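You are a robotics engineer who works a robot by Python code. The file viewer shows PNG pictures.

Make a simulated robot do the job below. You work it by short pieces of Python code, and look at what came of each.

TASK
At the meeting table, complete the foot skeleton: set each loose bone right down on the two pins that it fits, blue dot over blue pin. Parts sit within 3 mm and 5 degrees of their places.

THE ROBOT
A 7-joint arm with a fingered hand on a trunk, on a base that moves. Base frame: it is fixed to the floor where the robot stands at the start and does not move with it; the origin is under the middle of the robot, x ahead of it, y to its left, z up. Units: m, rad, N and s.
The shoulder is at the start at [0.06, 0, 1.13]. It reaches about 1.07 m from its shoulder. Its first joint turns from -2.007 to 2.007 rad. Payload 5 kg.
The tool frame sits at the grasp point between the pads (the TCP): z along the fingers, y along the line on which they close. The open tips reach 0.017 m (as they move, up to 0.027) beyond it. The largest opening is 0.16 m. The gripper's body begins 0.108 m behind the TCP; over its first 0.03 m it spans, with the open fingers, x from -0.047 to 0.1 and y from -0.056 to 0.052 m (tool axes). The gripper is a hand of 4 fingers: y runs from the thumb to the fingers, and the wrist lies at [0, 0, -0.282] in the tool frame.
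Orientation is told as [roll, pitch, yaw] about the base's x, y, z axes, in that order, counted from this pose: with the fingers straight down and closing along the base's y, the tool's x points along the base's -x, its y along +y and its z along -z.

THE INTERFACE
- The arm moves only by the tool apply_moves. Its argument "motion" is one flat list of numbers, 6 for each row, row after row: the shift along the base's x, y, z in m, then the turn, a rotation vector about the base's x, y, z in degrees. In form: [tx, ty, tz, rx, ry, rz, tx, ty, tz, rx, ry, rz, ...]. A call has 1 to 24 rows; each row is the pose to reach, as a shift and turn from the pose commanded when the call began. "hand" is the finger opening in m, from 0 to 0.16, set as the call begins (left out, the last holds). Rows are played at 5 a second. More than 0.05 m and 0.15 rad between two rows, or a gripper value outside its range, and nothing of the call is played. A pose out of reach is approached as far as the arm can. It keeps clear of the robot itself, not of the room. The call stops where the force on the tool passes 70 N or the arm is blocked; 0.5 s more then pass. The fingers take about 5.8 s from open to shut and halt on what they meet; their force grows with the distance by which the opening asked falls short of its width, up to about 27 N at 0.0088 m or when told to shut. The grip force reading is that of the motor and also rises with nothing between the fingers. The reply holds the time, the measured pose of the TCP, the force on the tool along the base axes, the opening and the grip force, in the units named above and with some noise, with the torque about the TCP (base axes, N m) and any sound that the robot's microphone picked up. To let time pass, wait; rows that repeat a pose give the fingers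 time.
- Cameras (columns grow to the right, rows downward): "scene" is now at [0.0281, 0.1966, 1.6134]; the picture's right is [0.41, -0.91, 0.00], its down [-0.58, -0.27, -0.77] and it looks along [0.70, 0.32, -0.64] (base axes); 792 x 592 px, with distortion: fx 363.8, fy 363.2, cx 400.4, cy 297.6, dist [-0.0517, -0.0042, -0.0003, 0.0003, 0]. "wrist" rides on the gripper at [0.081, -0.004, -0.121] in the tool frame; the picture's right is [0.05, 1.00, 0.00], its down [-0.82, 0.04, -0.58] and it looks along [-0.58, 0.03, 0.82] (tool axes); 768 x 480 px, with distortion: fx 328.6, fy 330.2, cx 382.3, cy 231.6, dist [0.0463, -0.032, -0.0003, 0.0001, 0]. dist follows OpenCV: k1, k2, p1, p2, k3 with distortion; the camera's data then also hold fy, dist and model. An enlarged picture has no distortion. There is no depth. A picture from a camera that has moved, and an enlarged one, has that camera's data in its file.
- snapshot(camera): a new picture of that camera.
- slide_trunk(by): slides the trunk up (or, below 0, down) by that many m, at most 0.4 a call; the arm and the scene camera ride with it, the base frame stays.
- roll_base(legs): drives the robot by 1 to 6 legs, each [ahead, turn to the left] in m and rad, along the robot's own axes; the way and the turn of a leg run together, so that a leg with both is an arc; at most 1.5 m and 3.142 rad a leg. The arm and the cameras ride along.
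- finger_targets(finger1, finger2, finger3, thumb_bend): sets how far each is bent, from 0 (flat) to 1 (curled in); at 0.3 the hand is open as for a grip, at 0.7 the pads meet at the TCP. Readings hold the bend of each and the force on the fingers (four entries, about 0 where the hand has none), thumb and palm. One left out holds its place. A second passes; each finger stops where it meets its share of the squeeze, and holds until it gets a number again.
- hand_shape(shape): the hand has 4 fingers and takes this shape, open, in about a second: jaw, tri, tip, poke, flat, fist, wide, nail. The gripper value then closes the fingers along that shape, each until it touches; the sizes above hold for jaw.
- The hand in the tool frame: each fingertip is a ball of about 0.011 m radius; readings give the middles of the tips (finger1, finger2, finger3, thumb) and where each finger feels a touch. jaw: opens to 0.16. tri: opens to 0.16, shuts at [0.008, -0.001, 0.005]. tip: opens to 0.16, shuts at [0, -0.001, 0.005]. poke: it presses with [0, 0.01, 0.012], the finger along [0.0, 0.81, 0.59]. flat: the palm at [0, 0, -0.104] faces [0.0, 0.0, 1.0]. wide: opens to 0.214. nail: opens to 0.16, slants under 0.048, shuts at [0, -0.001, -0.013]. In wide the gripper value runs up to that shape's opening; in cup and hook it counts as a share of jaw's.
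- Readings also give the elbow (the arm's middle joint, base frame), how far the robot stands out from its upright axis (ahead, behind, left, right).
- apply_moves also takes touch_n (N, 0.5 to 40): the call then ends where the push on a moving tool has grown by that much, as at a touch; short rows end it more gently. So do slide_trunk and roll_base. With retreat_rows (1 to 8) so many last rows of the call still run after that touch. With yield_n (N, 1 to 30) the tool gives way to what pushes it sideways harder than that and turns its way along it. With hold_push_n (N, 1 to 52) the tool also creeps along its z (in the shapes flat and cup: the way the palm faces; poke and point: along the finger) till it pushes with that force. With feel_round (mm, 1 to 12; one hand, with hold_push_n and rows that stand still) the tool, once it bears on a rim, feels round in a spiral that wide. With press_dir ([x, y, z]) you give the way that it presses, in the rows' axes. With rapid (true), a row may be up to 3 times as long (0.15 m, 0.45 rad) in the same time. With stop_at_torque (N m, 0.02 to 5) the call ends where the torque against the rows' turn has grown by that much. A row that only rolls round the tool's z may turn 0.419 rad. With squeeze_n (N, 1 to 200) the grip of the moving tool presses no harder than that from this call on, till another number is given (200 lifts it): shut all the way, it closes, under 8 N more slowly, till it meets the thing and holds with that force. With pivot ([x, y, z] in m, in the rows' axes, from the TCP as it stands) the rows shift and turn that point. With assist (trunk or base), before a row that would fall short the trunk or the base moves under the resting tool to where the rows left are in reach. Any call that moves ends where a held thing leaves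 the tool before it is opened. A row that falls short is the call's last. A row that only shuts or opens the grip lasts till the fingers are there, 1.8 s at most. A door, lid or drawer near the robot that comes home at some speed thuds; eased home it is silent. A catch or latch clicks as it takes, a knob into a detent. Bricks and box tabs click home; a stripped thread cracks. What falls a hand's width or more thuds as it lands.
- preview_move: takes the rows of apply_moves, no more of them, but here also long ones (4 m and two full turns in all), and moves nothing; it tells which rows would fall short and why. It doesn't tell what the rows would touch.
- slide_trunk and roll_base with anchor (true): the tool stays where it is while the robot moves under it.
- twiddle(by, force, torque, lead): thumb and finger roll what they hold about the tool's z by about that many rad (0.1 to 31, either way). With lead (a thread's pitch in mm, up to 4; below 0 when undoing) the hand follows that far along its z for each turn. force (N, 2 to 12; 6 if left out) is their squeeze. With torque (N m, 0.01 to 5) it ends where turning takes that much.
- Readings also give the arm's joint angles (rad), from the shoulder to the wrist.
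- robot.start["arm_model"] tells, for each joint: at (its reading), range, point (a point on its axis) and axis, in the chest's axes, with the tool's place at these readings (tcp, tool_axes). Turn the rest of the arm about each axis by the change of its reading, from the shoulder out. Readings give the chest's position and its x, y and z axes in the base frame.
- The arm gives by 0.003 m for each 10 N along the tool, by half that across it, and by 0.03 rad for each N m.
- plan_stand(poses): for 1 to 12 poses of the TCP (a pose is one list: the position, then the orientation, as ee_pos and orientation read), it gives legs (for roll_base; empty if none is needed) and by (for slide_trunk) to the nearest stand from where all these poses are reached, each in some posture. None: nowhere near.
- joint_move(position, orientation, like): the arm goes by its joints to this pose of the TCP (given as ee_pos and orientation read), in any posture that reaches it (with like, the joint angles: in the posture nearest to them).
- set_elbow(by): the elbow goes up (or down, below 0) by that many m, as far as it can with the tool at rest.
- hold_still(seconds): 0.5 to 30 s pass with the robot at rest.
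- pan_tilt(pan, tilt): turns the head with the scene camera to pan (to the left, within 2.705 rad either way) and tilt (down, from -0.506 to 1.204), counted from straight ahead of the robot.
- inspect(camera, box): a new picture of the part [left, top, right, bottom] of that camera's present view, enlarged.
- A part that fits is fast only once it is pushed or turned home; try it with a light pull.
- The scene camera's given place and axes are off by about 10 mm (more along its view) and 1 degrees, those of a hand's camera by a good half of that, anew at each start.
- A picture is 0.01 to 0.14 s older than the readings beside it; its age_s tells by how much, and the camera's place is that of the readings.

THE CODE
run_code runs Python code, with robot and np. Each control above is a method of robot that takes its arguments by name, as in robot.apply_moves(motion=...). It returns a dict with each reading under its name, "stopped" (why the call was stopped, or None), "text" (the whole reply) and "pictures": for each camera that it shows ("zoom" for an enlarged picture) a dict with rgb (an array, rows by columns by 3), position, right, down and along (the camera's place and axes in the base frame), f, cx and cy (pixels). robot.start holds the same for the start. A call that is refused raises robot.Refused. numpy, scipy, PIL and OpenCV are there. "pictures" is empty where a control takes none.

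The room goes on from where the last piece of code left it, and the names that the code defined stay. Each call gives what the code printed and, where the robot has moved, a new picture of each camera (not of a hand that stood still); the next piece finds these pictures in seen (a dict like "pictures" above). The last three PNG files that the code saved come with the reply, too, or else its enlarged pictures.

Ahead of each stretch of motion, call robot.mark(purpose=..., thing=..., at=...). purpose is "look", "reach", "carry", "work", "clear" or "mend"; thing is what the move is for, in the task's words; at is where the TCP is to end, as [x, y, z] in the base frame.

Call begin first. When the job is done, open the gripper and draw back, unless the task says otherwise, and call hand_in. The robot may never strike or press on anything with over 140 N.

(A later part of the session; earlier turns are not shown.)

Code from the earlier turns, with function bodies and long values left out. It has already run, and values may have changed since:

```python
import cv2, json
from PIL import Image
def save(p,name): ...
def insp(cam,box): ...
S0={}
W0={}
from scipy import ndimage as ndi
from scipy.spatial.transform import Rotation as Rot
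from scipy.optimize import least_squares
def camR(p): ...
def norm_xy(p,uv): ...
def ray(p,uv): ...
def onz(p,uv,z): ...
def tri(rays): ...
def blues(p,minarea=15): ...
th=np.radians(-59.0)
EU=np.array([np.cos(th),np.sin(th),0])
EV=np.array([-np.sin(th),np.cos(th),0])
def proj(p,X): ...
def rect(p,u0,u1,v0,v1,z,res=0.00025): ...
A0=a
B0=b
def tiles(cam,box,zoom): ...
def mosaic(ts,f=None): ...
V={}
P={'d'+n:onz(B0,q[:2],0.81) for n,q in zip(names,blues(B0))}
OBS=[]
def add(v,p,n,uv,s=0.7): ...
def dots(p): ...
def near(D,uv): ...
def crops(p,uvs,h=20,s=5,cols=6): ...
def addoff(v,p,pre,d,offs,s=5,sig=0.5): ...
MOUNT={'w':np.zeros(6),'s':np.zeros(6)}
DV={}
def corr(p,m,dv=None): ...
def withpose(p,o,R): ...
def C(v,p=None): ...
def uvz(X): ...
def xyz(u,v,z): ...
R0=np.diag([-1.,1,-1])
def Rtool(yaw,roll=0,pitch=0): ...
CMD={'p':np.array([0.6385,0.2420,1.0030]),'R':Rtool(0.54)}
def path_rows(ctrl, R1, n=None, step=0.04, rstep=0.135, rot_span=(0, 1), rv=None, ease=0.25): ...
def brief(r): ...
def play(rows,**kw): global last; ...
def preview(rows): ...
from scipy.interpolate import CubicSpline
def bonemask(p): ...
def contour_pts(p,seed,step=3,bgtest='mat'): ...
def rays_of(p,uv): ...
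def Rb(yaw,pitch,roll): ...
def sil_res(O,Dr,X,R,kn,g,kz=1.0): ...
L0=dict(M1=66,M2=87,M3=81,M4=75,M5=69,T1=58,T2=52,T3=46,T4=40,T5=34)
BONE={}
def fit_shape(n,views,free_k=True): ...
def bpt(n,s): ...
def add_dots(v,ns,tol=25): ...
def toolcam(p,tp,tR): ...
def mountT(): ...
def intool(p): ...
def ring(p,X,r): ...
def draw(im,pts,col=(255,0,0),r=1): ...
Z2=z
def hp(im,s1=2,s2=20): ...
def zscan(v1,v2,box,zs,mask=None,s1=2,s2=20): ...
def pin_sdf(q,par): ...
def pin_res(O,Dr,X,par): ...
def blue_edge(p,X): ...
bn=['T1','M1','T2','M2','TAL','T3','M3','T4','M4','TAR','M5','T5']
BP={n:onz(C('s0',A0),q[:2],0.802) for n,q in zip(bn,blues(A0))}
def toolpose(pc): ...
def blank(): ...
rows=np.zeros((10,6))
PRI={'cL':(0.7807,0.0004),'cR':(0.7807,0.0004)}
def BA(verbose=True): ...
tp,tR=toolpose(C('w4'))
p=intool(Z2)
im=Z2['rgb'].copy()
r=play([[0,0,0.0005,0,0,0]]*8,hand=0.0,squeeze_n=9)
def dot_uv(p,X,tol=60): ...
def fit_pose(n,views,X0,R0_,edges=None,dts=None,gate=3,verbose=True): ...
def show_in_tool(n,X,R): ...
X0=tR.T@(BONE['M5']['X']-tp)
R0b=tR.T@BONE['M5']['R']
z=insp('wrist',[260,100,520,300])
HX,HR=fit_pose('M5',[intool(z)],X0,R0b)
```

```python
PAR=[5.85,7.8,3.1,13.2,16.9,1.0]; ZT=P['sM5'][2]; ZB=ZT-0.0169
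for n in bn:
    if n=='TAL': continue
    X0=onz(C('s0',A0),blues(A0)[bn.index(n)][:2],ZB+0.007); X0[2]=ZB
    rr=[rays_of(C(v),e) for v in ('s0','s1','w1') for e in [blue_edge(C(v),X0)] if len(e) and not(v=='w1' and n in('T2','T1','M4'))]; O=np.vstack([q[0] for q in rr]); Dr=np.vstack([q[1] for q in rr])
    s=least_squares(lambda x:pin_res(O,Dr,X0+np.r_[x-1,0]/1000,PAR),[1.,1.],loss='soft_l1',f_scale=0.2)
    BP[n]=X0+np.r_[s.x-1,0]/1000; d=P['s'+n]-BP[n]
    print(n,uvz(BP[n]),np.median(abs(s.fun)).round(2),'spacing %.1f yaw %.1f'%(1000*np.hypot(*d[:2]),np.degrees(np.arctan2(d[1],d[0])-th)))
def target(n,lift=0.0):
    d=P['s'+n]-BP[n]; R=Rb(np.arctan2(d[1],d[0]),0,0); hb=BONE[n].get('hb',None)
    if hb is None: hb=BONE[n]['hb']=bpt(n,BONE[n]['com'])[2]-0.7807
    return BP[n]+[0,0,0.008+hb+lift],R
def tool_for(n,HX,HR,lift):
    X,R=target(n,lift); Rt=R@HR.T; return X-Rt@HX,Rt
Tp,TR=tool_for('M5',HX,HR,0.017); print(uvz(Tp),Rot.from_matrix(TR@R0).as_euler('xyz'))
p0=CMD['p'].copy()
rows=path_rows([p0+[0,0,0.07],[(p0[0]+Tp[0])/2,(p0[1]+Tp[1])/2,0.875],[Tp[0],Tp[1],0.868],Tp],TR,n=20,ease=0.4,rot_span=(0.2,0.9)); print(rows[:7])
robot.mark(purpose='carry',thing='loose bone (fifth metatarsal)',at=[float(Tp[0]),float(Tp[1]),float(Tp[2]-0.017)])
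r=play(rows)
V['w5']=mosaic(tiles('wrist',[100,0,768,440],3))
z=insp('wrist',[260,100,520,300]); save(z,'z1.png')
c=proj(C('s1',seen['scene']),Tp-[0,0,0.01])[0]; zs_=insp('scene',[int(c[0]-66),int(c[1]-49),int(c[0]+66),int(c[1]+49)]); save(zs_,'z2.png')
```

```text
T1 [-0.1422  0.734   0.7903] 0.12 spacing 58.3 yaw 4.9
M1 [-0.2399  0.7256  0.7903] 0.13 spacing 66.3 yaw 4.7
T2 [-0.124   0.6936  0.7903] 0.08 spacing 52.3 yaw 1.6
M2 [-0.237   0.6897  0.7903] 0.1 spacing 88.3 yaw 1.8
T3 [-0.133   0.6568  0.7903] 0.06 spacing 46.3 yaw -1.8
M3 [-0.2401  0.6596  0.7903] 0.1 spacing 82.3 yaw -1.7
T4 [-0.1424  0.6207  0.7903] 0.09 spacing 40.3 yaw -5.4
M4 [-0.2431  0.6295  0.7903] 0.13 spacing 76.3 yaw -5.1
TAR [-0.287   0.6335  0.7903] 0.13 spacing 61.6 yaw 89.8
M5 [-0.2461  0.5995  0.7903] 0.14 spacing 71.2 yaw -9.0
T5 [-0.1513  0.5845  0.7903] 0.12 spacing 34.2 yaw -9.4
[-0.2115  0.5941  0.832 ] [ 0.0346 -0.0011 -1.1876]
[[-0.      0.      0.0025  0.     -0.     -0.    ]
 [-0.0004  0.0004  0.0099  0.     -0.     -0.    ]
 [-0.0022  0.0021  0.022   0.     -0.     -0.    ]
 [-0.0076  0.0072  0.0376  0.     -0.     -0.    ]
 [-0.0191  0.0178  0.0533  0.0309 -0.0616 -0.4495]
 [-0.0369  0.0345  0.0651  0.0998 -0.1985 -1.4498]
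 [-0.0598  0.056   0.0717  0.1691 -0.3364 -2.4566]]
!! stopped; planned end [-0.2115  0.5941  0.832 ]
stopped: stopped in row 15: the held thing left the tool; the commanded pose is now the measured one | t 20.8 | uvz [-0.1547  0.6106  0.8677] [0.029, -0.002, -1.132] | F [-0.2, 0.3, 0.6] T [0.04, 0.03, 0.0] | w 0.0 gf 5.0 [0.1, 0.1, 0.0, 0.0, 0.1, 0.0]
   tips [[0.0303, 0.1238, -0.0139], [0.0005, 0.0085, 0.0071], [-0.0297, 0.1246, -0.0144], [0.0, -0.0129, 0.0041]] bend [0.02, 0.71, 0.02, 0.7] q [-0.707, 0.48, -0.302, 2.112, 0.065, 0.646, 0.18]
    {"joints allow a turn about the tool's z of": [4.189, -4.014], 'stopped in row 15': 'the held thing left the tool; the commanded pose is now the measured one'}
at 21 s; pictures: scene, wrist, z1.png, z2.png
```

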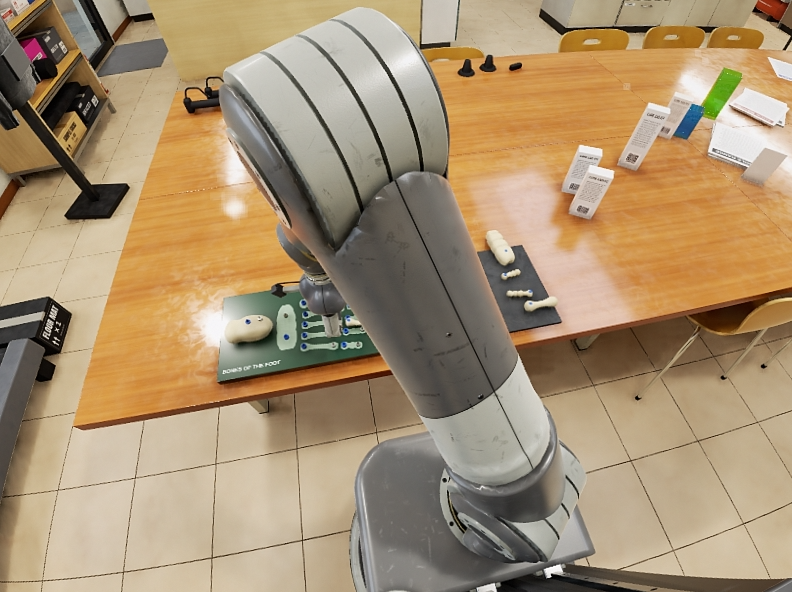

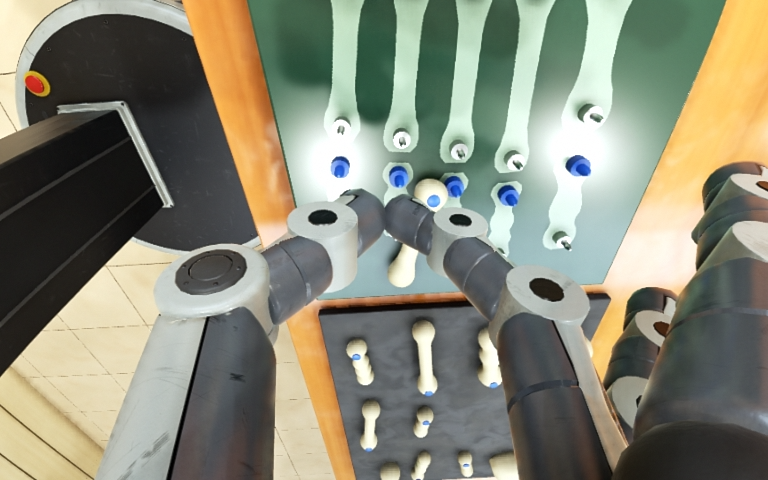

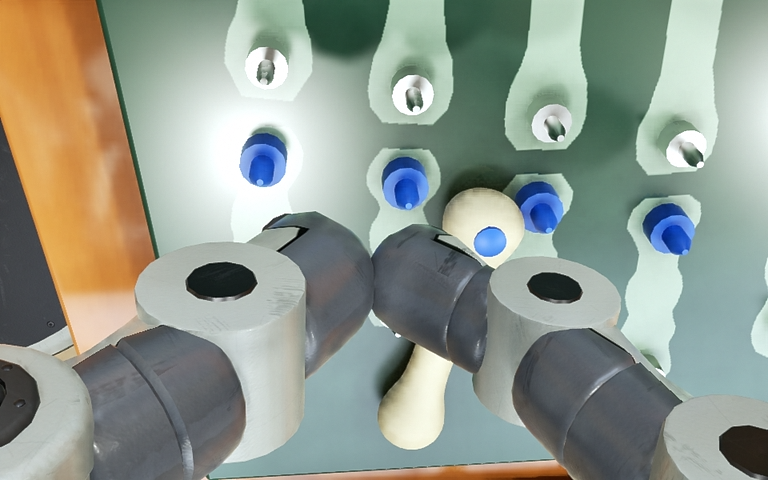

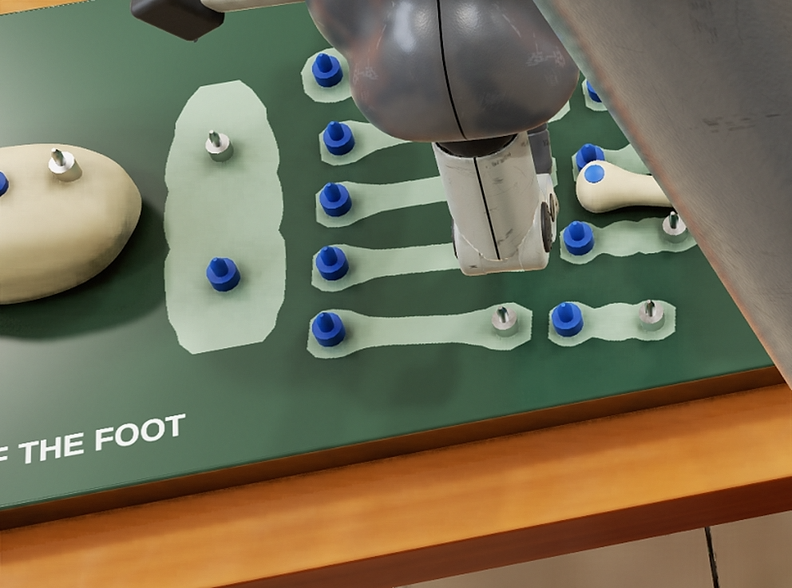

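```python
# outline edge points of the board, for locating the wrist camera
def outline_pts(p):
    res=0.0002; box=(-0.32,-0.05,0.56,0.76); im=rect(p,*box,ZB,res=res).astype(np.float32); im=cv2.GaussianBlur(im,(0,0),1.2)
    g=im[...,0]; m=(g>135).astype(np.uint8); E=[];N=[]
    for c in cv2.findContours(m,cv2.RETR_EXTERNAL,cv2.CHAIN_APPROX_NONE)[0]:
        if len(c)<300: continue
        c=ndi.gaussian_filter1d(c[:,0].astype(float),2.5,axis=0,mode='wrap'); t=np.roll(c,-3,0)-np.roll(c,3,0); t/=np.linalg.norm(t,axis=1,keepdims=True)+1e-9; nn=np.c_[-t[:,1],t[:,0]]
        if ((c-c.mean(0))*nn).sum()<0: nn=-nn
        c=c+0.45*nn
        for q,w in zip(c[::10],nn[::10]):
            i_=q-6*w; o_=q+6*w
            if min(o_.min(),i_.min())<3 or max(o_[0],i_[0])>im.shape[1]-4 or max(o_[1],i_[1])>im.shape[0]-4: continue
            ci=im[int(i_[1]),int(i_[0])]; co=im[int(o_[1]),int(o_[0])]
            if ci[1]>ci[0]+8 and ci[0]>160 and co[1]>co[0]+15 and co[1]>co[2]+10:
                E.append(xyz(box[0]+q[0]*res,box[3]-q[1]*res,ZB)); N.append(w[0]*EU-w[1]*EV)
    return np.array(E),np.array(N)
OE,ON=outline_pts(C('s1')); print(len(OE))
def samp(im,q): return np.stack([ndi.map_coordinates(im[...,i],[q[...,1],q[...,0]],order=1,mode='constant') for i in range(3)],-1)
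def pnp_board(p,pins=(),init=None,verbose=True):
    o0,R0_=corr(p,MOUNT['w']) if init is None else init; im=cv2.GaussianBlur(p['rgb'].astype(np.float32),(0,0),1.0); x=np.zeros(6)
    mk=lambda x: withpose(p,o0+x[:3]/1000,Rot.from_rotvec(x[3:]/200).as_matrix()@R0_)
    for rng in (3.0,1.0,0.6):
        pc=mk(x); ds=np.linspace(-rng,rng,41); Q=OE[:,None]+ds[None,:,None]*ON[:,None]/1000
        front=((OE-pc['position'])@pc['along'])>0.03
        pr=samp(im,proj(pc,Q.reshape(-1,3)).reshape(len(OE),-1,2)); g=-np.gradient(pr[...,0],axis=1); gm=g.max(1,keepdims=True); w=np.maximum(g-0.6*gm,0)+1e-9; d=(w*ds).sum(1)/w.sum(1)
        E=OE+d[:,None]*ON/1000; ci=samp(im,proj(pc,E-0.0007*ON)); co=samp(im,proj(pc,E+0.0007*ON))
        ok=front&(ci[:,0]>co[:,0]+35)&(ci[:,1]>ci[:,0]+5)&(co[:,1]>co[:,0]+12)&(co[:,1]>co[:,2]-3)&(abs(d)<rng*0.85)
        O,Dr=rays_of(dict(pc,position=np.zeros(3),right=np.eye(3)[0],down=np.eye(3)[1],along=np.eye(3)[2]),proj(pc,E[ok]))
        PE=[]
        for n in pins:
            e=blue_edge(pc,BP[n])[::2]
            if len(e)>10:
                o_,d_=rays_of(pc,e); k=abs(pin_res(o_,d_,BP[n],PAR))<rng
                if k.mean()>0.5: PE.append((n,d_[k]@camR(pc)))
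        def f(x):
            q=mk(x); D=Dr@camR(q).T; Xp=q['position']+D*((ZB-q['position'][2])/D[:,2])[:,None]
            return np.concatenate([((Xp-OE[ok])*ON[ok]).sum(1)*1000]+[pin_res(np.tile(q['position'],(len(d_),1)),d_@camR(q).T,BP[n],PAR) for n,d_ in PE]+[x[:3]*0.15,x[3:]*0.5])
        s=least_squares(lambda y:f(y-1),x+1,loss='soft_l1',f_scale=0.2); x=s.x-1
    if verbose: print(' pnp: edges',int(ok.sum()),'pins',[n for n,_ in PE],'med %.3f'%np.median(abs(s.fun)),'dx',x[:3].round(2),'dr',(x[3:]/200).round(4))
    return mk(x)
pc=pnp_board(V['w5'],['T5','T4','T2','T1']); W5=pc
tp,tR=toolpose(pc); print(uvz(tp),Rot.from_matrix(tR@R0).as_euler('xyz'))
CMD['p']=tp.copy(); CMD['R']=Rtool(-1.132,0.029,-0.002)
ns=['M5','M4','M3','M2','M1','T1']
Image.fromarray(crops(pc,[proj(pc,P['s'+n])[0] for n in ns]+[proj(pc,BP[n]+[0,0,0.0169])[0] for n in ['T5','T4','T3','T2','T1']],h=33,s=3)).save('c.png')
zc=withpose(z,pc['position'],camR(pc)); print(uvz(onz(zc,(489,241),ZB+0.0168)),uvz(onz(zc,(411,415),ZB+0.0064)))
print('shaft r',{n:np.sqrt(CubicSpline(BONE[n]['kn'],BONE[n]['g'])(BONE[n]['com'])).round(1) for n in BONE})
pz=intool(Z2)
for uv,xx in [((735,238),0.0125),((61,217),0.0145)]:
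    o,d=ray(pz,uv); print('DIP',o+d*(xx-o[0])/d[0])
```

```text
769
 pnp: edges 439 pins ['T4', 'T2', 'T1'] med 0.107 dx [-0.66  0.64 -0.05] dr [-0.0016  0.0013  0.0007]
[-0.1554  0.6099  0.8669] [ 0.0265 -0.0025 -1.1309]
[-0.1307  0.6415  0.8071] [-0.0624  0.6211  0.7967]
shaft r {'M1': np.float64(8.3), 'M2': np.float64(6.1), 'M3': np.float64(6.2), 'M4': np.float64(6.2), 'M5': np.float64(6.2), 'T1': np.float64(9.7), 'T2': np.float64(7.8), 'T3': np.float64(7.8), 'T4': np.float64(8.1), 'T5': np.float64(7.8)}
DIP [ 0.0125  0.0458 -0.0155]
DIP [ 0.0145 -0.0382 -0.0202]
at 21 s; pictures: c.png
```

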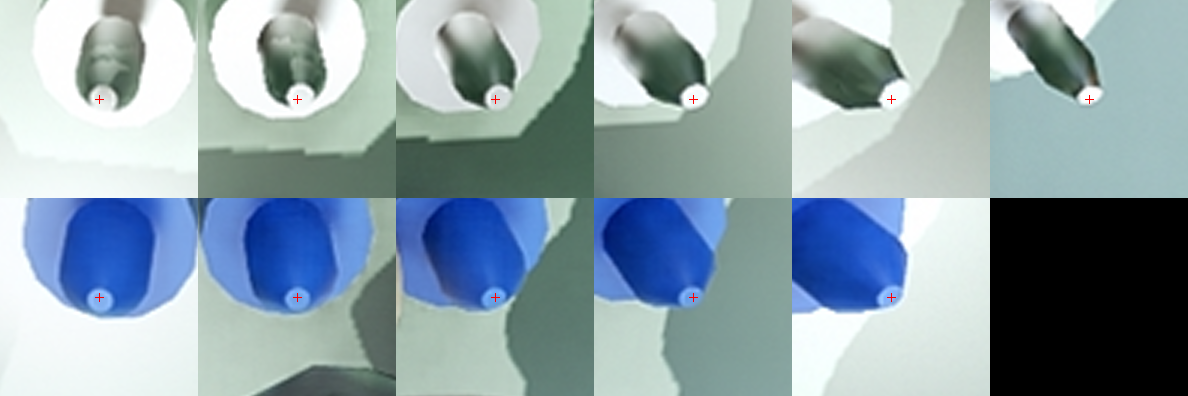

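```python
def surf(n,X,R,ds=0.4,na=48):
    b_=BONE[n]; ss=np.r_[np.arange(b_['ends'][0],b_['ends'][1],ds),b_['ends'][1]]; rho=np.sqrt(np.maximum(CubicSpline(b_['kn'],b_['g'],bc_type='natural')(ss),0)); a_=np.linspace(0,2*np.pi,na,endpoint=False)
    Q=np.stack([np.repeat(ss[:,None],na,1),rho[:,None]*np.cos(a_),np.maximum(rho[:,None]*np.sin(a_),-b_.get('hb',0.0064)*1000)],-1)/1000
    return Q@R.T+X
def model_contour(p,n,X,R,step=4):
    Q=surf(n,X,R); uv=proj(p,Q.reshape(-1,3)).reshape(len(Q),-1,2); lo=np.floor(uv.reshape(-1,2).min(0))-5; sz=(uv.reshape(-1,2).max(0)-lo+6).astype(int)
    m=np.zeros((sz[1],sz[0]),np.uint8)
    for i in range(len(uv)-1): cv2.fillConvexPoly(m,cv2.convexHull(np.round((uv[i:i+2].reshape(-1,2)-lo)*16).astype(np.int32)),1,8,4)
    c=max(cv2.findContours(m,cv2.RETR_EXTERNAL,cv2.CHAIN_APPROX_NONE)[0],key=len)[:,0].astype(float)
    c=ndi.gaussian_filter1d(c,2,axis=0,mode='wrap'); t=np.roll(c,-3,0)-np.roll(c,3,0); t/=np.linalg.norm(t,axis=1,keepdims=True)+1e-9; nn=np.c_[-t[:,1],t[:,0]]
    if ((c-c.mean(0))*nn).sum()<0: nn=-nn
    step=max(1,len(c)//350); return c[::step]+lo,nn[::step]
def isbone(c):
    R,G,B=c[...,0],c[...,1],c[...,2]; return (R-B>9)&(R>95)&(G>0.82*R)&(B>0.52*R)&(R>G-9)
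def model_edges(p,n,X,R,rng):
    c,nn=model_contour(p,n,X,R); ppm=p['f']/((X+R[:,0]*BONE[n]['com']/1000-p['position'])@p['along'])/1000; w=max(3,rng*ppm)
    im=cv2.GaussianBlur(p['rgb'].astype(np.float32),(0,0),0.8); ds=np.arange(-w-3,w+3.01,0.5); pr=samp(im,c[:,None]+ds[None,:,None]*nn[:,None])
    g=np.linalg.norm(np.gradient(pr,axis=1),axis=2); ib=isbone(pr); sc_=g[:,6:-6]*ib[:,:-12]*(1-0.8*ib[:,12:]); i=np.argmax(sc_,1)+6; out=[]
    for k in range(len(c)):
        if sc_[k].max()<4: continue
        sl=slice(i[k]-3,i[k]+4); ww=np.maximum(g[k,sl]-0.6*g[k,sl].max(),0); e=c[k]+nn[k]*(ww*ds[sl]).sum()/ww.sum()
        if 4<e[0]<im.shape[1]-5 and 4<e[1]<im.shape[0]-5: out.append(e)
    return np.array(out).reshape(-1,2)
def track(n,views,X,R,rngs=(3,1),verbose=True):
    for k,rng in enumerate(rngs):
        ed=[model_edges(p,n,X,R,rng) for p in views]
        dts=[dot_uv(p,X+R[:,2]*BONE[n]['h']/1000,tol=(rng+2)*p['f']/np.linalg.norm(X-p['position'])/1000) for p in views]
        X,R=fit_pose(n,views,X,R,edges=ed,dts=dts,gate=rng,verbose=verbose and k==len(rngs)-1)
    return X,R
def overlay(p,items,name):
    im=p['rgb'].copy()
    for n,X,R in items: draw(im,model_contour(p,n,X,R)[0][::3]); draw(im,proj(p,X+R[:,2]*BONE[n]['h']/1000),r=2)
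    Image.fromarray(im).save(name)
for n in BONE: BONE[n].setdefault('hb',bpt(n,BONE[n]['com'])[2]-0.7807)
X,R=track('M5',[zc],xyz(-0.1307,0.6415,0.7967),Rb(th+np.arctan2(-0.0204,0.0683),0,0))
print(uvz(X),np.degrees(Rot.from_matrix(R).as_euler('xyz')-[0,0,th])); overlay(zc,[('M5',X,R)],'z1.png')
BONE['M5']['X'],BONE['M5']['R']=X,R
for n in ['T2','T3','T4','T5']: print(n,(R.T@(BP[n]-X)*1000).round(1),(R.T@(P['s'+n]-X)*1000).round(1))
```

```text
fit M5 pts 382 / 393 dots 1 med 0.032 dot res [-0.01 -0.   -0.  ]
[-0.1312  0.6414  0.7979] [ -0.1918  -0.1558 -16.9275]
T2 [-8.3 52.1 -7.4] [41.3 68.6  9.4]
T3 [-6.3 14.2 -7.6] [38.5 26.2  9.3]
T4 [ -4.7 -23.   -7.7] [ 34.8 -15.    9.2]
T5 [ -2.7 -60.3  -7.8] [ 31.2 -55.8   9. ]
at 21 s; pictures: z1.png
```

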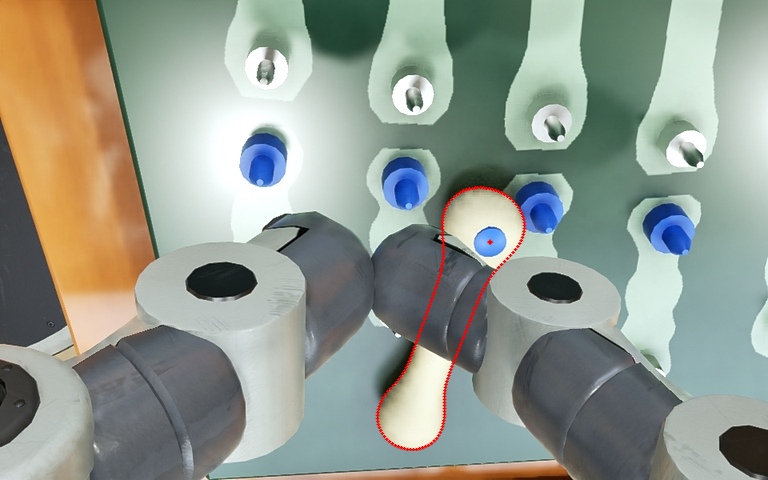

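```python
G=bpt('M5',53.5); yawb=Rot.from_matrix(R).as_euler('xyz')[2]
robot.mark(purpose='mend',thing='loose bone (fifth metatarsal)',at=[float(G[0]),float(G[1]),0.795])
r=robot.hand_shape(shape='nail'); brief(r)
rows=path_rows([[G[0],G[1],0.87],[G[0],G[1],0.835]],Rtool(yawb),n=22,rot_span=(0,0.8))
r=play(rows,hand=0.024,squeeze_n=200)
V['w6']=mosaic(tiles('wrist',[100,0,768,440],3))
z=insp('wrist',[240,140,540,330]); save(z,'z1.png')
def scene_at(X,zoom=6):
    w,h=792/zoom/2,592/zoom/2; c=proj(C('s1',seen['scene']),X)[0]; return C('s1',insp('scene',[int(c[0]-w),int(c[1]-h),int(c[0]+w),int(c[1]+h)]))
```

```text
stopped: None | t 21.7 | uvz [-0.1551  0.6106  0.8675] [0.029, -0.001, -1.132] | F [-1.1, 0.0, 0.6] T [-0.05, -0.03, 0.02] | w 0.1599 gf 0.1 [0.0, 0.1, 0.0, 0.0, 0.0, 0.0]
   tips [[0.0303, 0.1236, -0.0127], [0.0, 0.086, 0.0081], [-0.0302, 0.1221, -0.0119], [0.0001, -0.0857, 0.0066]] bend [0.02, 0.32, 0.03, 0.32] q [-0.703, 0.48, -0.3, 2.114, 0.066, 0.644, 0.178]
stopped: None | t 26.3 | uvz [-0.0793  0.6263  0.8366] [0.002, 0.002, -1.32] | F [-0.9, -0.7, 0.6] T [0.01, -0.01, 0.02] | w 0.0247 gf 0.0 [0.0, 0.0, 0.0, 0.0, 0.1, 0.0]
   tips [[0.0306, 0.125, -0.0144], [0.0, 0.0225, -0.0124], [-0.0302, 0.1221, -0.0119], [0.0005, -0.0249, -0.0139]] bend [0.01, 0.7, 0.03, 0.54] q [-0.527, 0.545, -0.302, 2.126, 0.168, 0.593, 0.127]
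    {"joints allow a turn about the tool's z of": [4.189, -4.014]}
at 26 s; pictures: scene, wrist, z1.png
```

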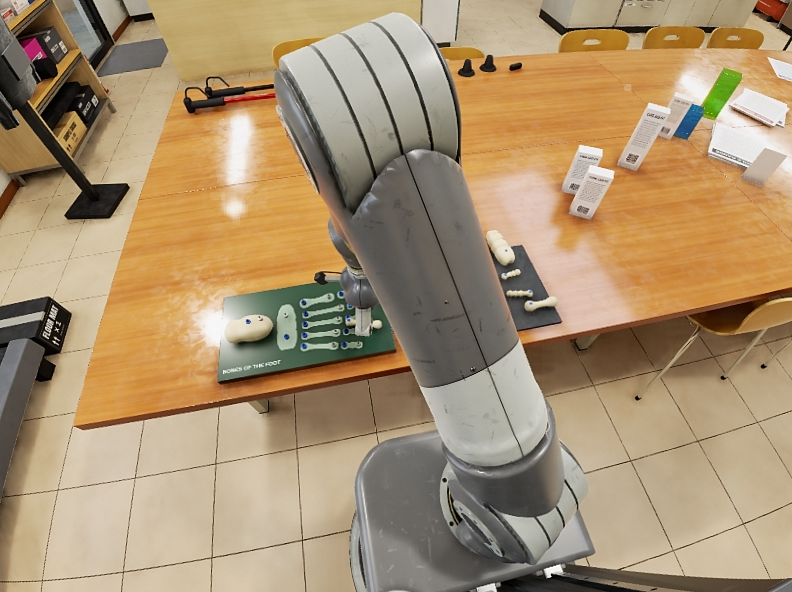

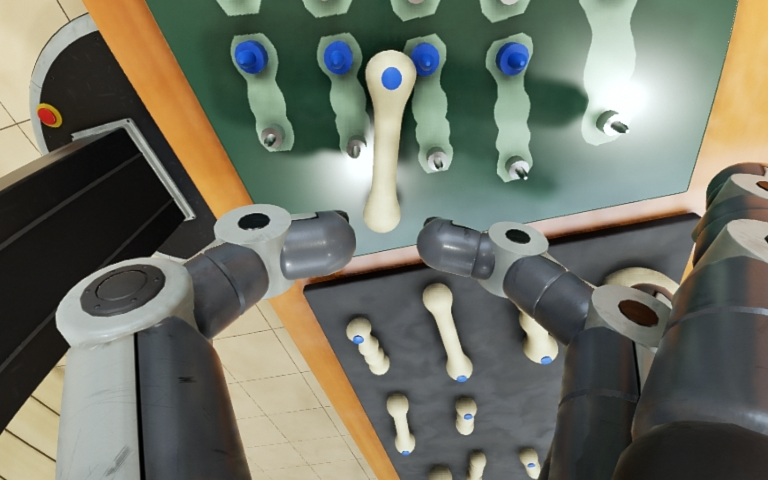

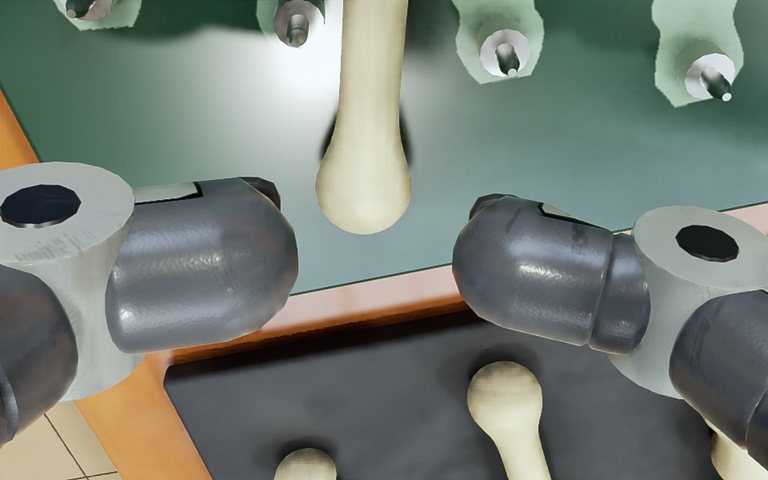

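```python
ZN=z; pz=intool(z)
for uv,xx in [((708,242),0.0125),((41,205),0.0145),((478,200),0.004),((272,183),0.004),((470,215),0.0),((281,205),0.0)]:
    o,d=ray(pz,uv); print(uv,o+d*(xx-o[0])/d[0])
im=z['rgb'].copy(); draw(im,ring(pz,np.array([0,-0.0249,-0.0139]),0.013)); draw(im,ring(pz,np.array([0,0.0228,-0.0124]),0.011)); Image.fromarray(im).save('z1.png')
pc=pnp_board(V['w6'],['T5','T4','T2']); tp,tR=toolpose(pc); print(uvz(tp),Rot.from_matrix(tR@R0).as_euler('xyz'),tp-CMD['p'])
X,R=track('M5',[pc,zc],BONE['M5']['X'],BONE['M5']['R']); print(uvz(X),np.degrees(Rot.from_matrix(R).as_euler('xyz')-[0,0,th]))
BONE['M5']['X'],BONE['M5']['R']=X,R
show_in_tool('M5',tR.T@(X-tp),tR.T@R)
for n in ['T1','T2','T3','T4','T5']: print(n,(tR.T@(P['s'+n]-tp)*1000).round(1))
z=insp('wrist',[330,195,450,270]); save(z,'z2.png')
save(scene_at(tp),'z3.png')
```

```text
(708, 242) [ 0.0125  0.0467 -0.0229]
(41, 205) [ 0.0145 -0.0463 -0.0234]
(478, 200) [ 0.004   0.0176 -0.0009]
(272, 183) [ 0.004  -0.0172  0.0018]
(470, 215) [0.     0.0169 0.0005]
(281, 205) [ 0.     -0.0156  0.0012]
 pnp: edges 176 pins ['T5', 'T4', 'T2'] med 0.107 dx [-1.54  0.91  1.15] dr [0.0002 0.0005 0.0013]
[-0.0807  0.6263  0.8355] [ 0.0002  0.0006 -1.3221] [-0.      0.0008  0.0005]
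 fit M5 pts 782 / 797 dots 2 med 0.034 dot res [0.13 0.01 0.01 0.04 0.02 0.01]
[-0.1316  0.6413  0.7985] [ -0.1251   0.1209 -16.8709]
 in tool: blue end [53.  -0.2 37. ] com [17.6 -0.3 37.1] axis [-1.    -0.002  0.001] up [-0.001  0.002 -1.   ]
T1 [ 35.7 107.   28.4]
T2 [11.2 68.5 28.3]
T3 [14.2 26.1 28.3]
T4 [ 18.  -15.1  28.3]
T5 [ 21.6 -55.9  28.3]
at 26 s; pictures: z1.png, z2.png, z3.png
```

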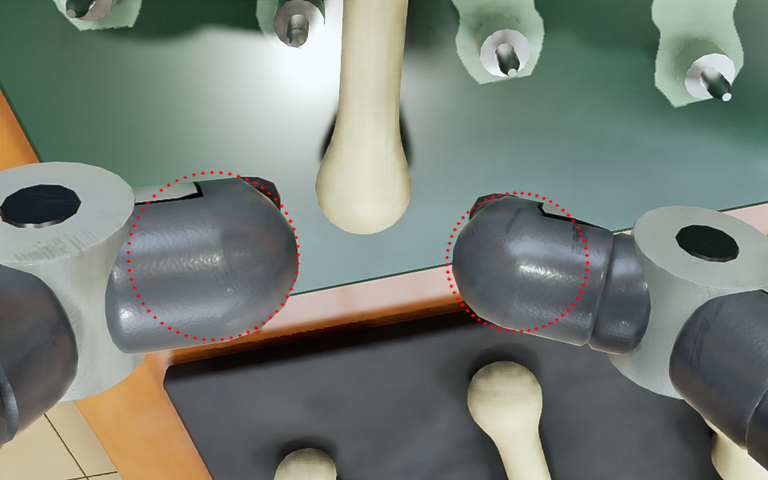

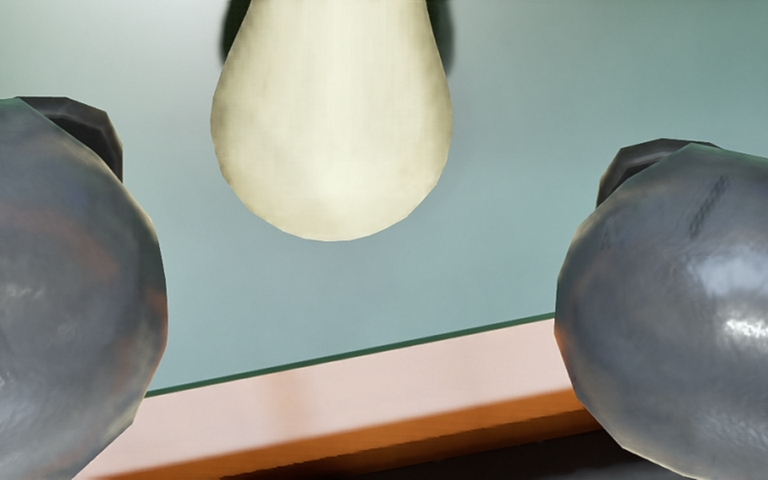

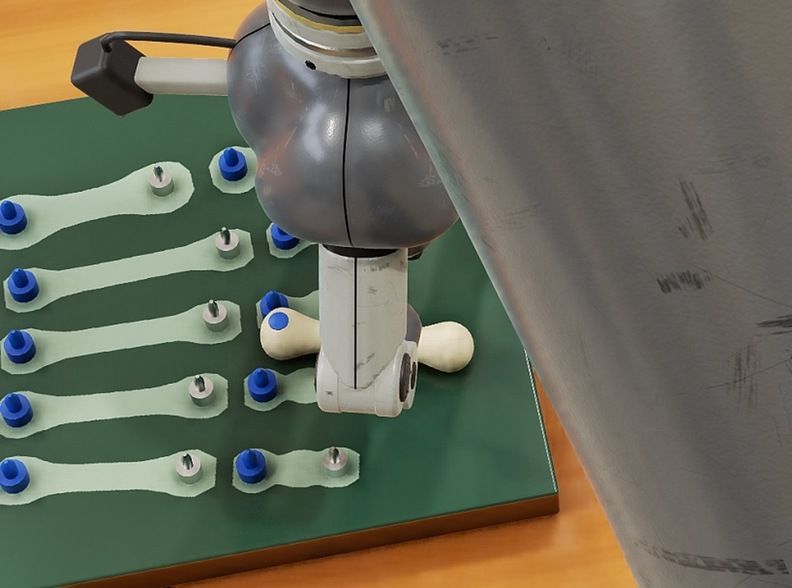

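```python
d=-0.002*tR[:,0]
dz=-np.r_[8,18,28,35,38.5,40.5,np.arange(41.5,48,0.9)]/1000
rows=np.zeros((len(dz),6)); rows[:,2]=dz; rows[:,:2]=np.minimum(1,np.arange(1,len(dz)+1)/2)[:,None]*d[:2]
r=play(rows,touch_n=3)
V['w7']=mosaic(tiles('wrist',[100,0,768,440],3))
pc=pnp_board(V['w7'],['T5','T4','T2']); tp,tR=toolpose(pc); print(uvz(tp),Rot.from_matrix(tR@R0).as_euler('xyz'))
CMD['p'][2]=tp[2]
show_in_tool('M5',tR.T@(X-tp),tR.T@R)
z=insp('wrist',[240,70,540,330]); save(z,'z1.png')
```

```text
!! stopped; planned end [-0.0781  0.6253  0.7872]
stopped: stopped in row 14: the force on the tool changed by as much as was asked; the commanded pose now lies on the row's line, as far along as the tool got | t 30.5 | uvz [-0.0781  0.6265  0.7881] [0.002, 0.0, -1.32] | F [-0.6, -0.7, 1.1] T [-0.02, 0.0, -0.01] | w 0.0246 gf 0.1 [0.0, 0.4, 0.0, 0.0, 1.0, 0.0]
   tips [[0.0306, 0.125, -0.0144], [0.0, 0.0225, -0.0124], [-0.0302, 0.1221, -0.0119], [0.0005, -0.0249, -0.0139]] bend [0.01, 0.7, 0.03, 0.54] q [-0.473, 0.648, -0.239, 2.119, 0.246, 0.478, 0.112]
    {'touch': [None, [-0.0018, 0.0204, -0.0014], None, [-0.0004, -0.0251, -0.0016]], "joints allow a turn about the tool's z of": [3.84, -4.189], 'stopped in row 14': "the force on the tool changed by as much as was asked; the commanded pose now lies on the row's line, as far along as the tool got"}
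 pnp: edges 159 pins ['T5', 'T4', 'T2'] med 0.087 dx [-1.24 -0.56 -0.23] dr [ 0.0006  0.0016 -0.0018]
[-0.079   0.6254  0.7881] [-0.0014  0.0006 -1.3223]
 in tool: blue end [ 54.9   0.  -10.4] com [ 19.5  -0.1 -10.3] axis [-1.    -0.002  0.002] up [-0.002  0.001 -1.   ]
at 30 s; pictures: scene, wrist, z1.png
```

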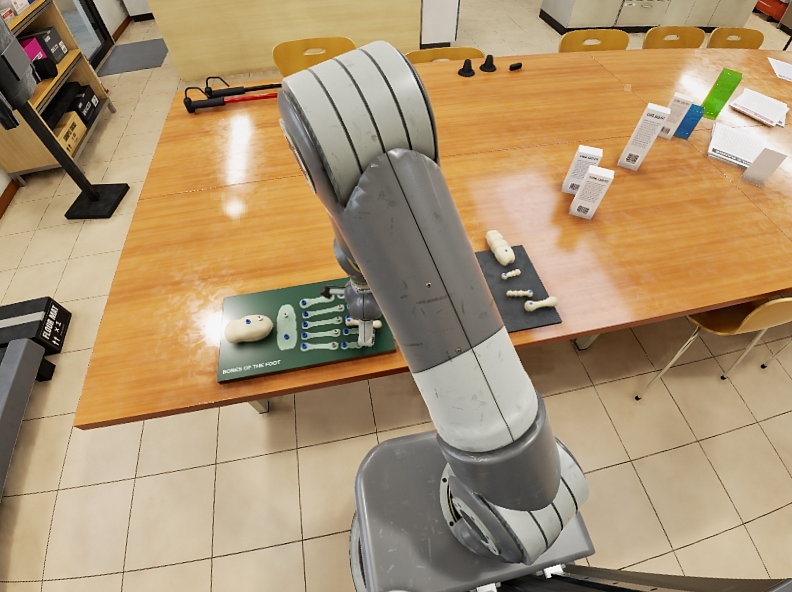

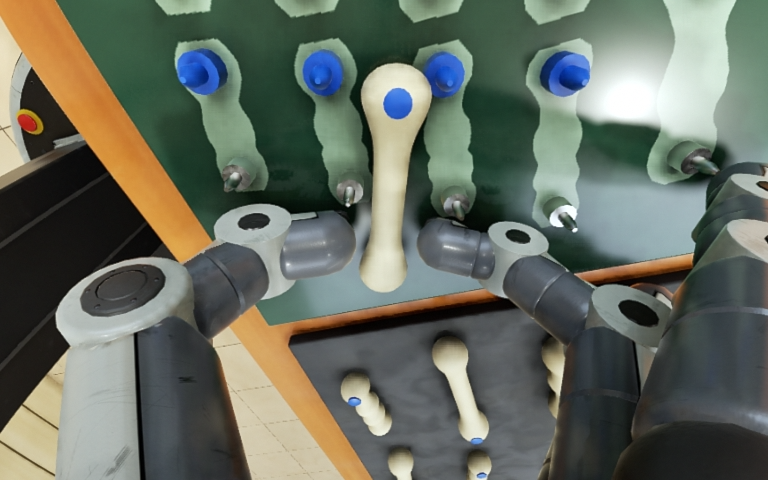

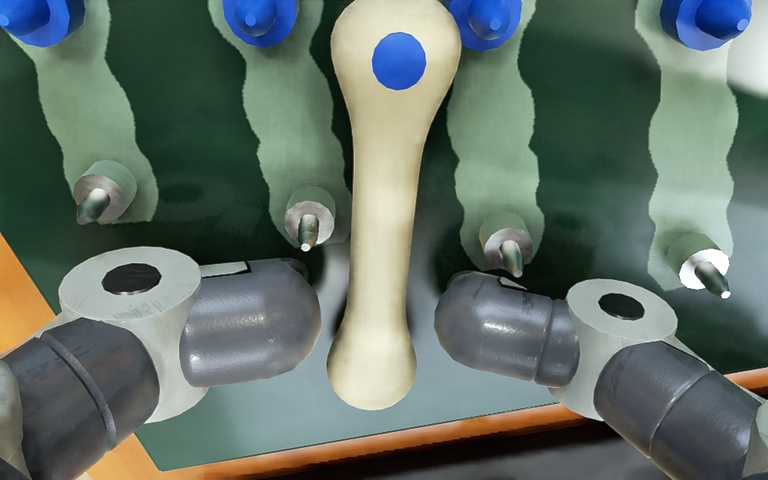

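```python
X0,R0b=tR.T@(X-tp),tR.T@R
r=play([[0,0,0,0,0,0]]*8,hand=0.0,squeeze_n=5,hold_push_n=3)
V['w8']=mosaic(tiles('wrist',[100,0,768,440],3))
pc=pnp_board(V['w8'],['T5','T4','T2']); tp,tR=toolpose(pc); print(uvz(tp),Rot.from_matrix(tR@R0).as_euler('xyz'))
HX,HR=track('M5',[intool(V['w8'])],X0,R0b); show_in_tool('M5',HX,HR)
z=insp('wrist',[280,170,490,300]); save(z,'z1.png')
```

```text
stopped: None | t 33.6 | uvz [-0.0787  0.6286  0.79  ] [0.014, 0.004, -1.324] | F [2.6, 0.3, 2.8] T [0.17, -0.26, -0.13] | w 0.0081 gf 5.2 [4.3, 3.5, 0.0, 0.0, 4.0, 0.1]
   tips [[0.0296, 0.1162, -0.0075], [0.0005, 0.0129, -0.0122], [-0.0296, 0.1055, 0.0001], [-0.0006, -0.019, -0.0138]] bend [0.08, 0.73, 0.16, 0.57] q [-0.473, 0.644, -0.239, 2.126, 0.253, 0.459, 0.119]
    {'mean force': [2.63, 0.08, 3.23], 'touch': [[0.0345, 0.1115, -0.0057], [0.0005, 0.0048, -0.009], None, [0.0, -0.0102, -0.0091]], "joints allow a turn about the tool's z of": [3.84, -4.189]}
 pnp: edges 153 pins ['T5', 'T4', 'T2'] med 0.091 dx [1.05 0.65 0.04] dr [-0.0002  0.0022 -0.0007]
[-0.0785  0.6269  0.7886] [ 0.011   0.0049 -1.3264]
 fit M5 pts 312 / 334 dots 1 med 0.021 dot res [ 0.    0.08 -0.  ]
 in tool: blue end [54.8 -0.9 -9.4] com [19.4 -1.4 -9.7] axis [-1.    -0.014 -0.009] up [ 0.009  0.008 -1.   ]
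at 34 s; pictures: scene, wrist, z1.png
```

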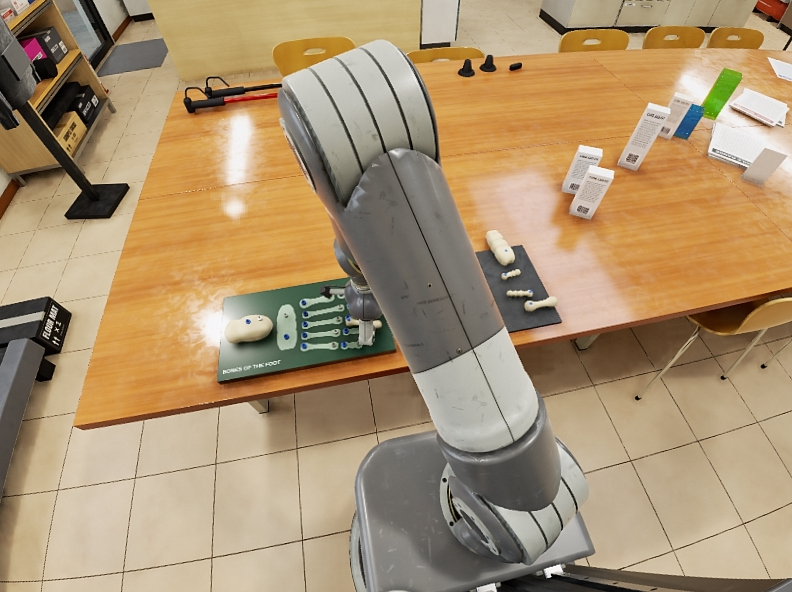

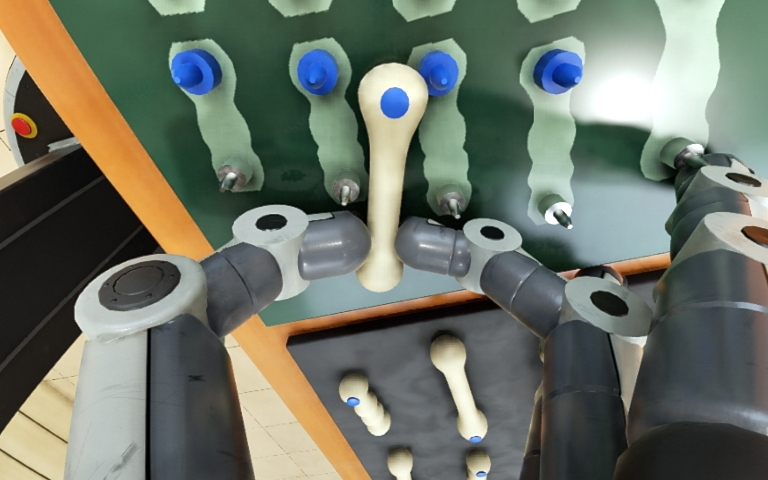

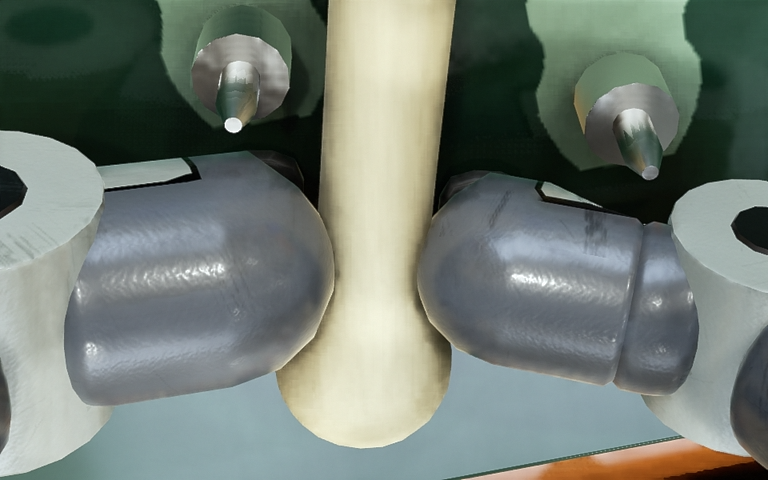

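```python
r=robot.finger_targets(finger1=0.0,finger3=0.0); brief(r); print(r['text'][-400:])
V['w8']=mosaic(tiles('wrist',[100,0,768,440],3))
pc=pnp_board(V['w8'],['T5','T4','T2']); tp,tR=toolpose(pc); print(uvz(tp),Rot.from_matrix(tR@R0).as_euler('xyz'))
HX,HR=track('M5',[intool(V['w8'])],HX,HR); show_in_tool('M5',HX,HR)
z=insp('wrist',[280,170,490,300]); save(z,'z1.png')
```

```text
stopped: None | t 34.5 | uvz [-0.0773  0.6255  0.7892] [0.003, 0.002, -1.32] | F [1.3, -0.1, 2.8] T [0.0, 0.03, -0.04] | w 0.1295 gf 5.8 [0.0, 5.7, 0.0, 0.0, 5.8, 0.0]
   tips [[0.0304, 0.1228, -0.0125], [0.0005, 0.0129, -0.0122], [-0.0304, 0.1025, 0.0009], [-0.0006, -0.019, -0.0138]] bend [0.03, 0.73, 0.18, 0.58] q [-0.471, 0.648, -0.239, 2.119, 0.246, 0.476, 0.112]
    {'mean force': [1.76, 0.07, 2.83], 'touch': [None, [-0.0002, 0.0048, -0.0096], None, [-0.0007, -0.0116, -0.0082]]}
07, -0.0116, -0.0082]]
joint angles: [-0.471, 0.648, -0.239, 2.119, 0.246, 0.476, 0.112]
elbow: [0.3338, 0.2887, 1.4139]
trunk travel left (down, up): [-0.739, 0.251]
robot x, y, heading: [0.1346, 0.0378, 0.54]
stands out: [0.636, 0.302, 0.345, 0.345]
chest position: [0.135, 0.0367, 1.1298]
chest axes: [[0.8571, 0.5152, 0.0], [-0.5152, 0.8571, 0.0], [0.0, 0.0, 1.0]]
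head pan, tilt: [-0.201, 0.948]
 pnp: edges 160 pins ['T5', 'T4', 'T2'] med 0.091 dx [-0.54  0.7  -0.36] dr [-0.0004  0.0019 -0.0011]
[-0.0788  0.6255  0.788 ] [-0.0005  0.0026 -1.3229]
 fit M5 pts 317 / 334 dots 1 med 0.021 dot res [-0.    0.09 -0.01]
 in tool: blue end [ 54.7   0.  -10. ] com [ 19.3  -0.9 -10.1] axis [-1.    -0.025 -0.002] up [ 0.002  0.003 -1.   ]
at 35 s; pictures: scene, wrist, z1.png
```

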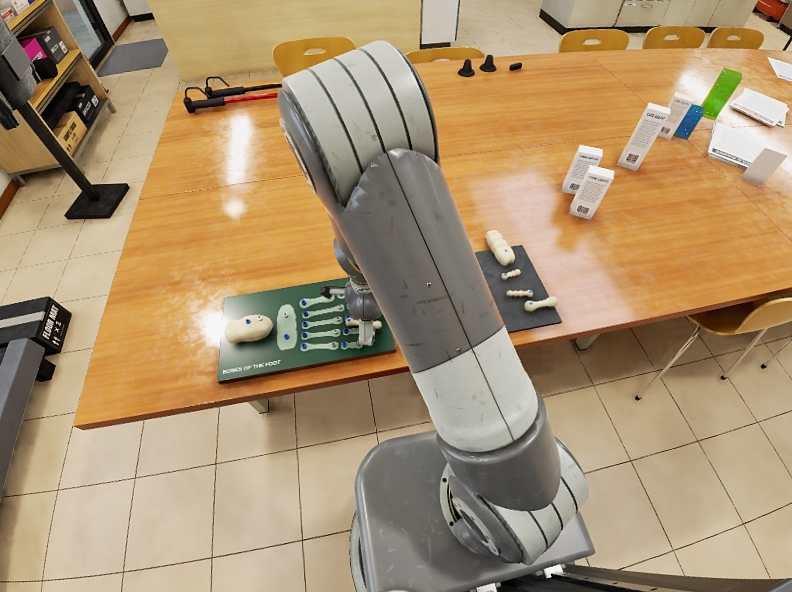

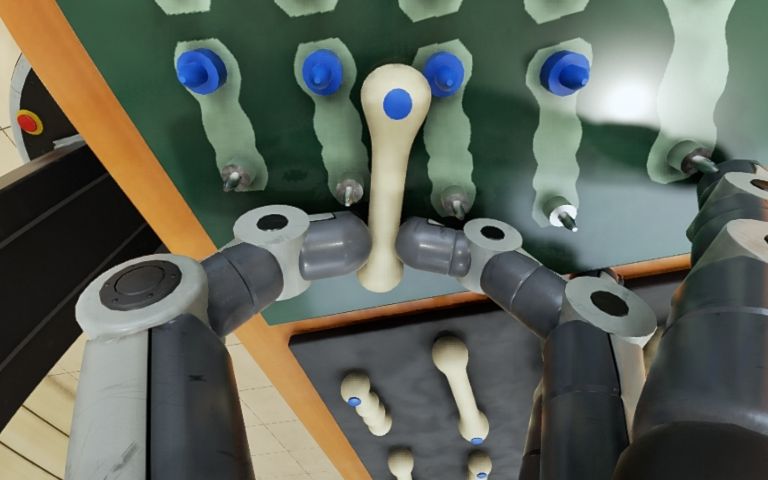

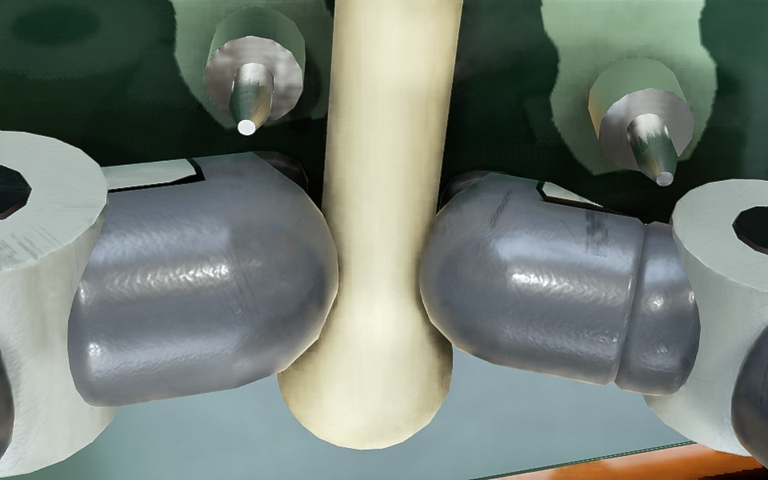

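```python
CMD['p'][2]=0.7875
rows=np.zeros((4,6)); rows[:,2]=[0.005,0.013,0.021,0.026]
r=play(rows)
for i in range(3):
    rr=robot.inspect(camera='wrist',box=[200,50,600,300]); z=rr['pictures']['zoom']
    HX,HR=track('M5',[intool(z)],HX,HR,rngs=(5,3,1)); show_in_tool('M5',HX,HR)
overlay(intool(z),[('M5',HX,HR)],'z1.png')
```

```text
stopped: None | t 35.8 | uvz [-0.0781  0.6257  0.8136] [0.003, 0.002, -1.32] | F [-0.6, -0.7, 0.2] T [-0.02, 0.04, 0.01] | w 0.13 gf 3.8 [0.0, 3.8, 0.1, 0.1, 4.0, 0.1]
   tips [[0.0304, 0.1228, -0.0125], [0.0005, 0.0129, -0.0122], [-0.0302, 0.1026, 0.0015], [-0.0006, -0.019, -0.0138]] bend [0.03, 0.73, 0.18, 0.58] q [-0.499, 0.59, -0.271, 2.128, 0.204, 0.536, 0.12]
    {'touch': [None, [0.0001, 0.0046, -0.0097], None, [0.0008, -0.0094, -0.0104]], "joints allow a turn about the tool's z of": [4.189, -4.189]}
 fit M5 pts 402 / 438 dots 1 med 0.026 dot res [-0.    0.01 -0.  ]
 in tool: blue end [54.8 -0.5 -8.3] com [19.4 -1.2 -9.2] axis [-0.999 -0.018 -0.026] up [ 0.026  0.007 -1.   ]
 fit M5 pts 401 / 438 dots 1 med 0.027 dot res [-0.  0. -0.]
 in tool: blue end [54.8 -0.5 -8.3] com [19.4 -1.2 -9.2] axis [-0.999 -0.018 -0.026] up [ 0.026  0.006 -1.   ]
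 fit M5 pts 402 / 438 dots 1 med 0.027 dot res [-0.  0. -0.]
 in tool: blue end [54.8 -0.5 -8.3] com [19.4 -1.2 -9.2] axis [-0.999 -0.018 -0.026] up [ 0.026  0.006 -1.   ]
at 36 s; pictures: scene, wrist, z1.png
```

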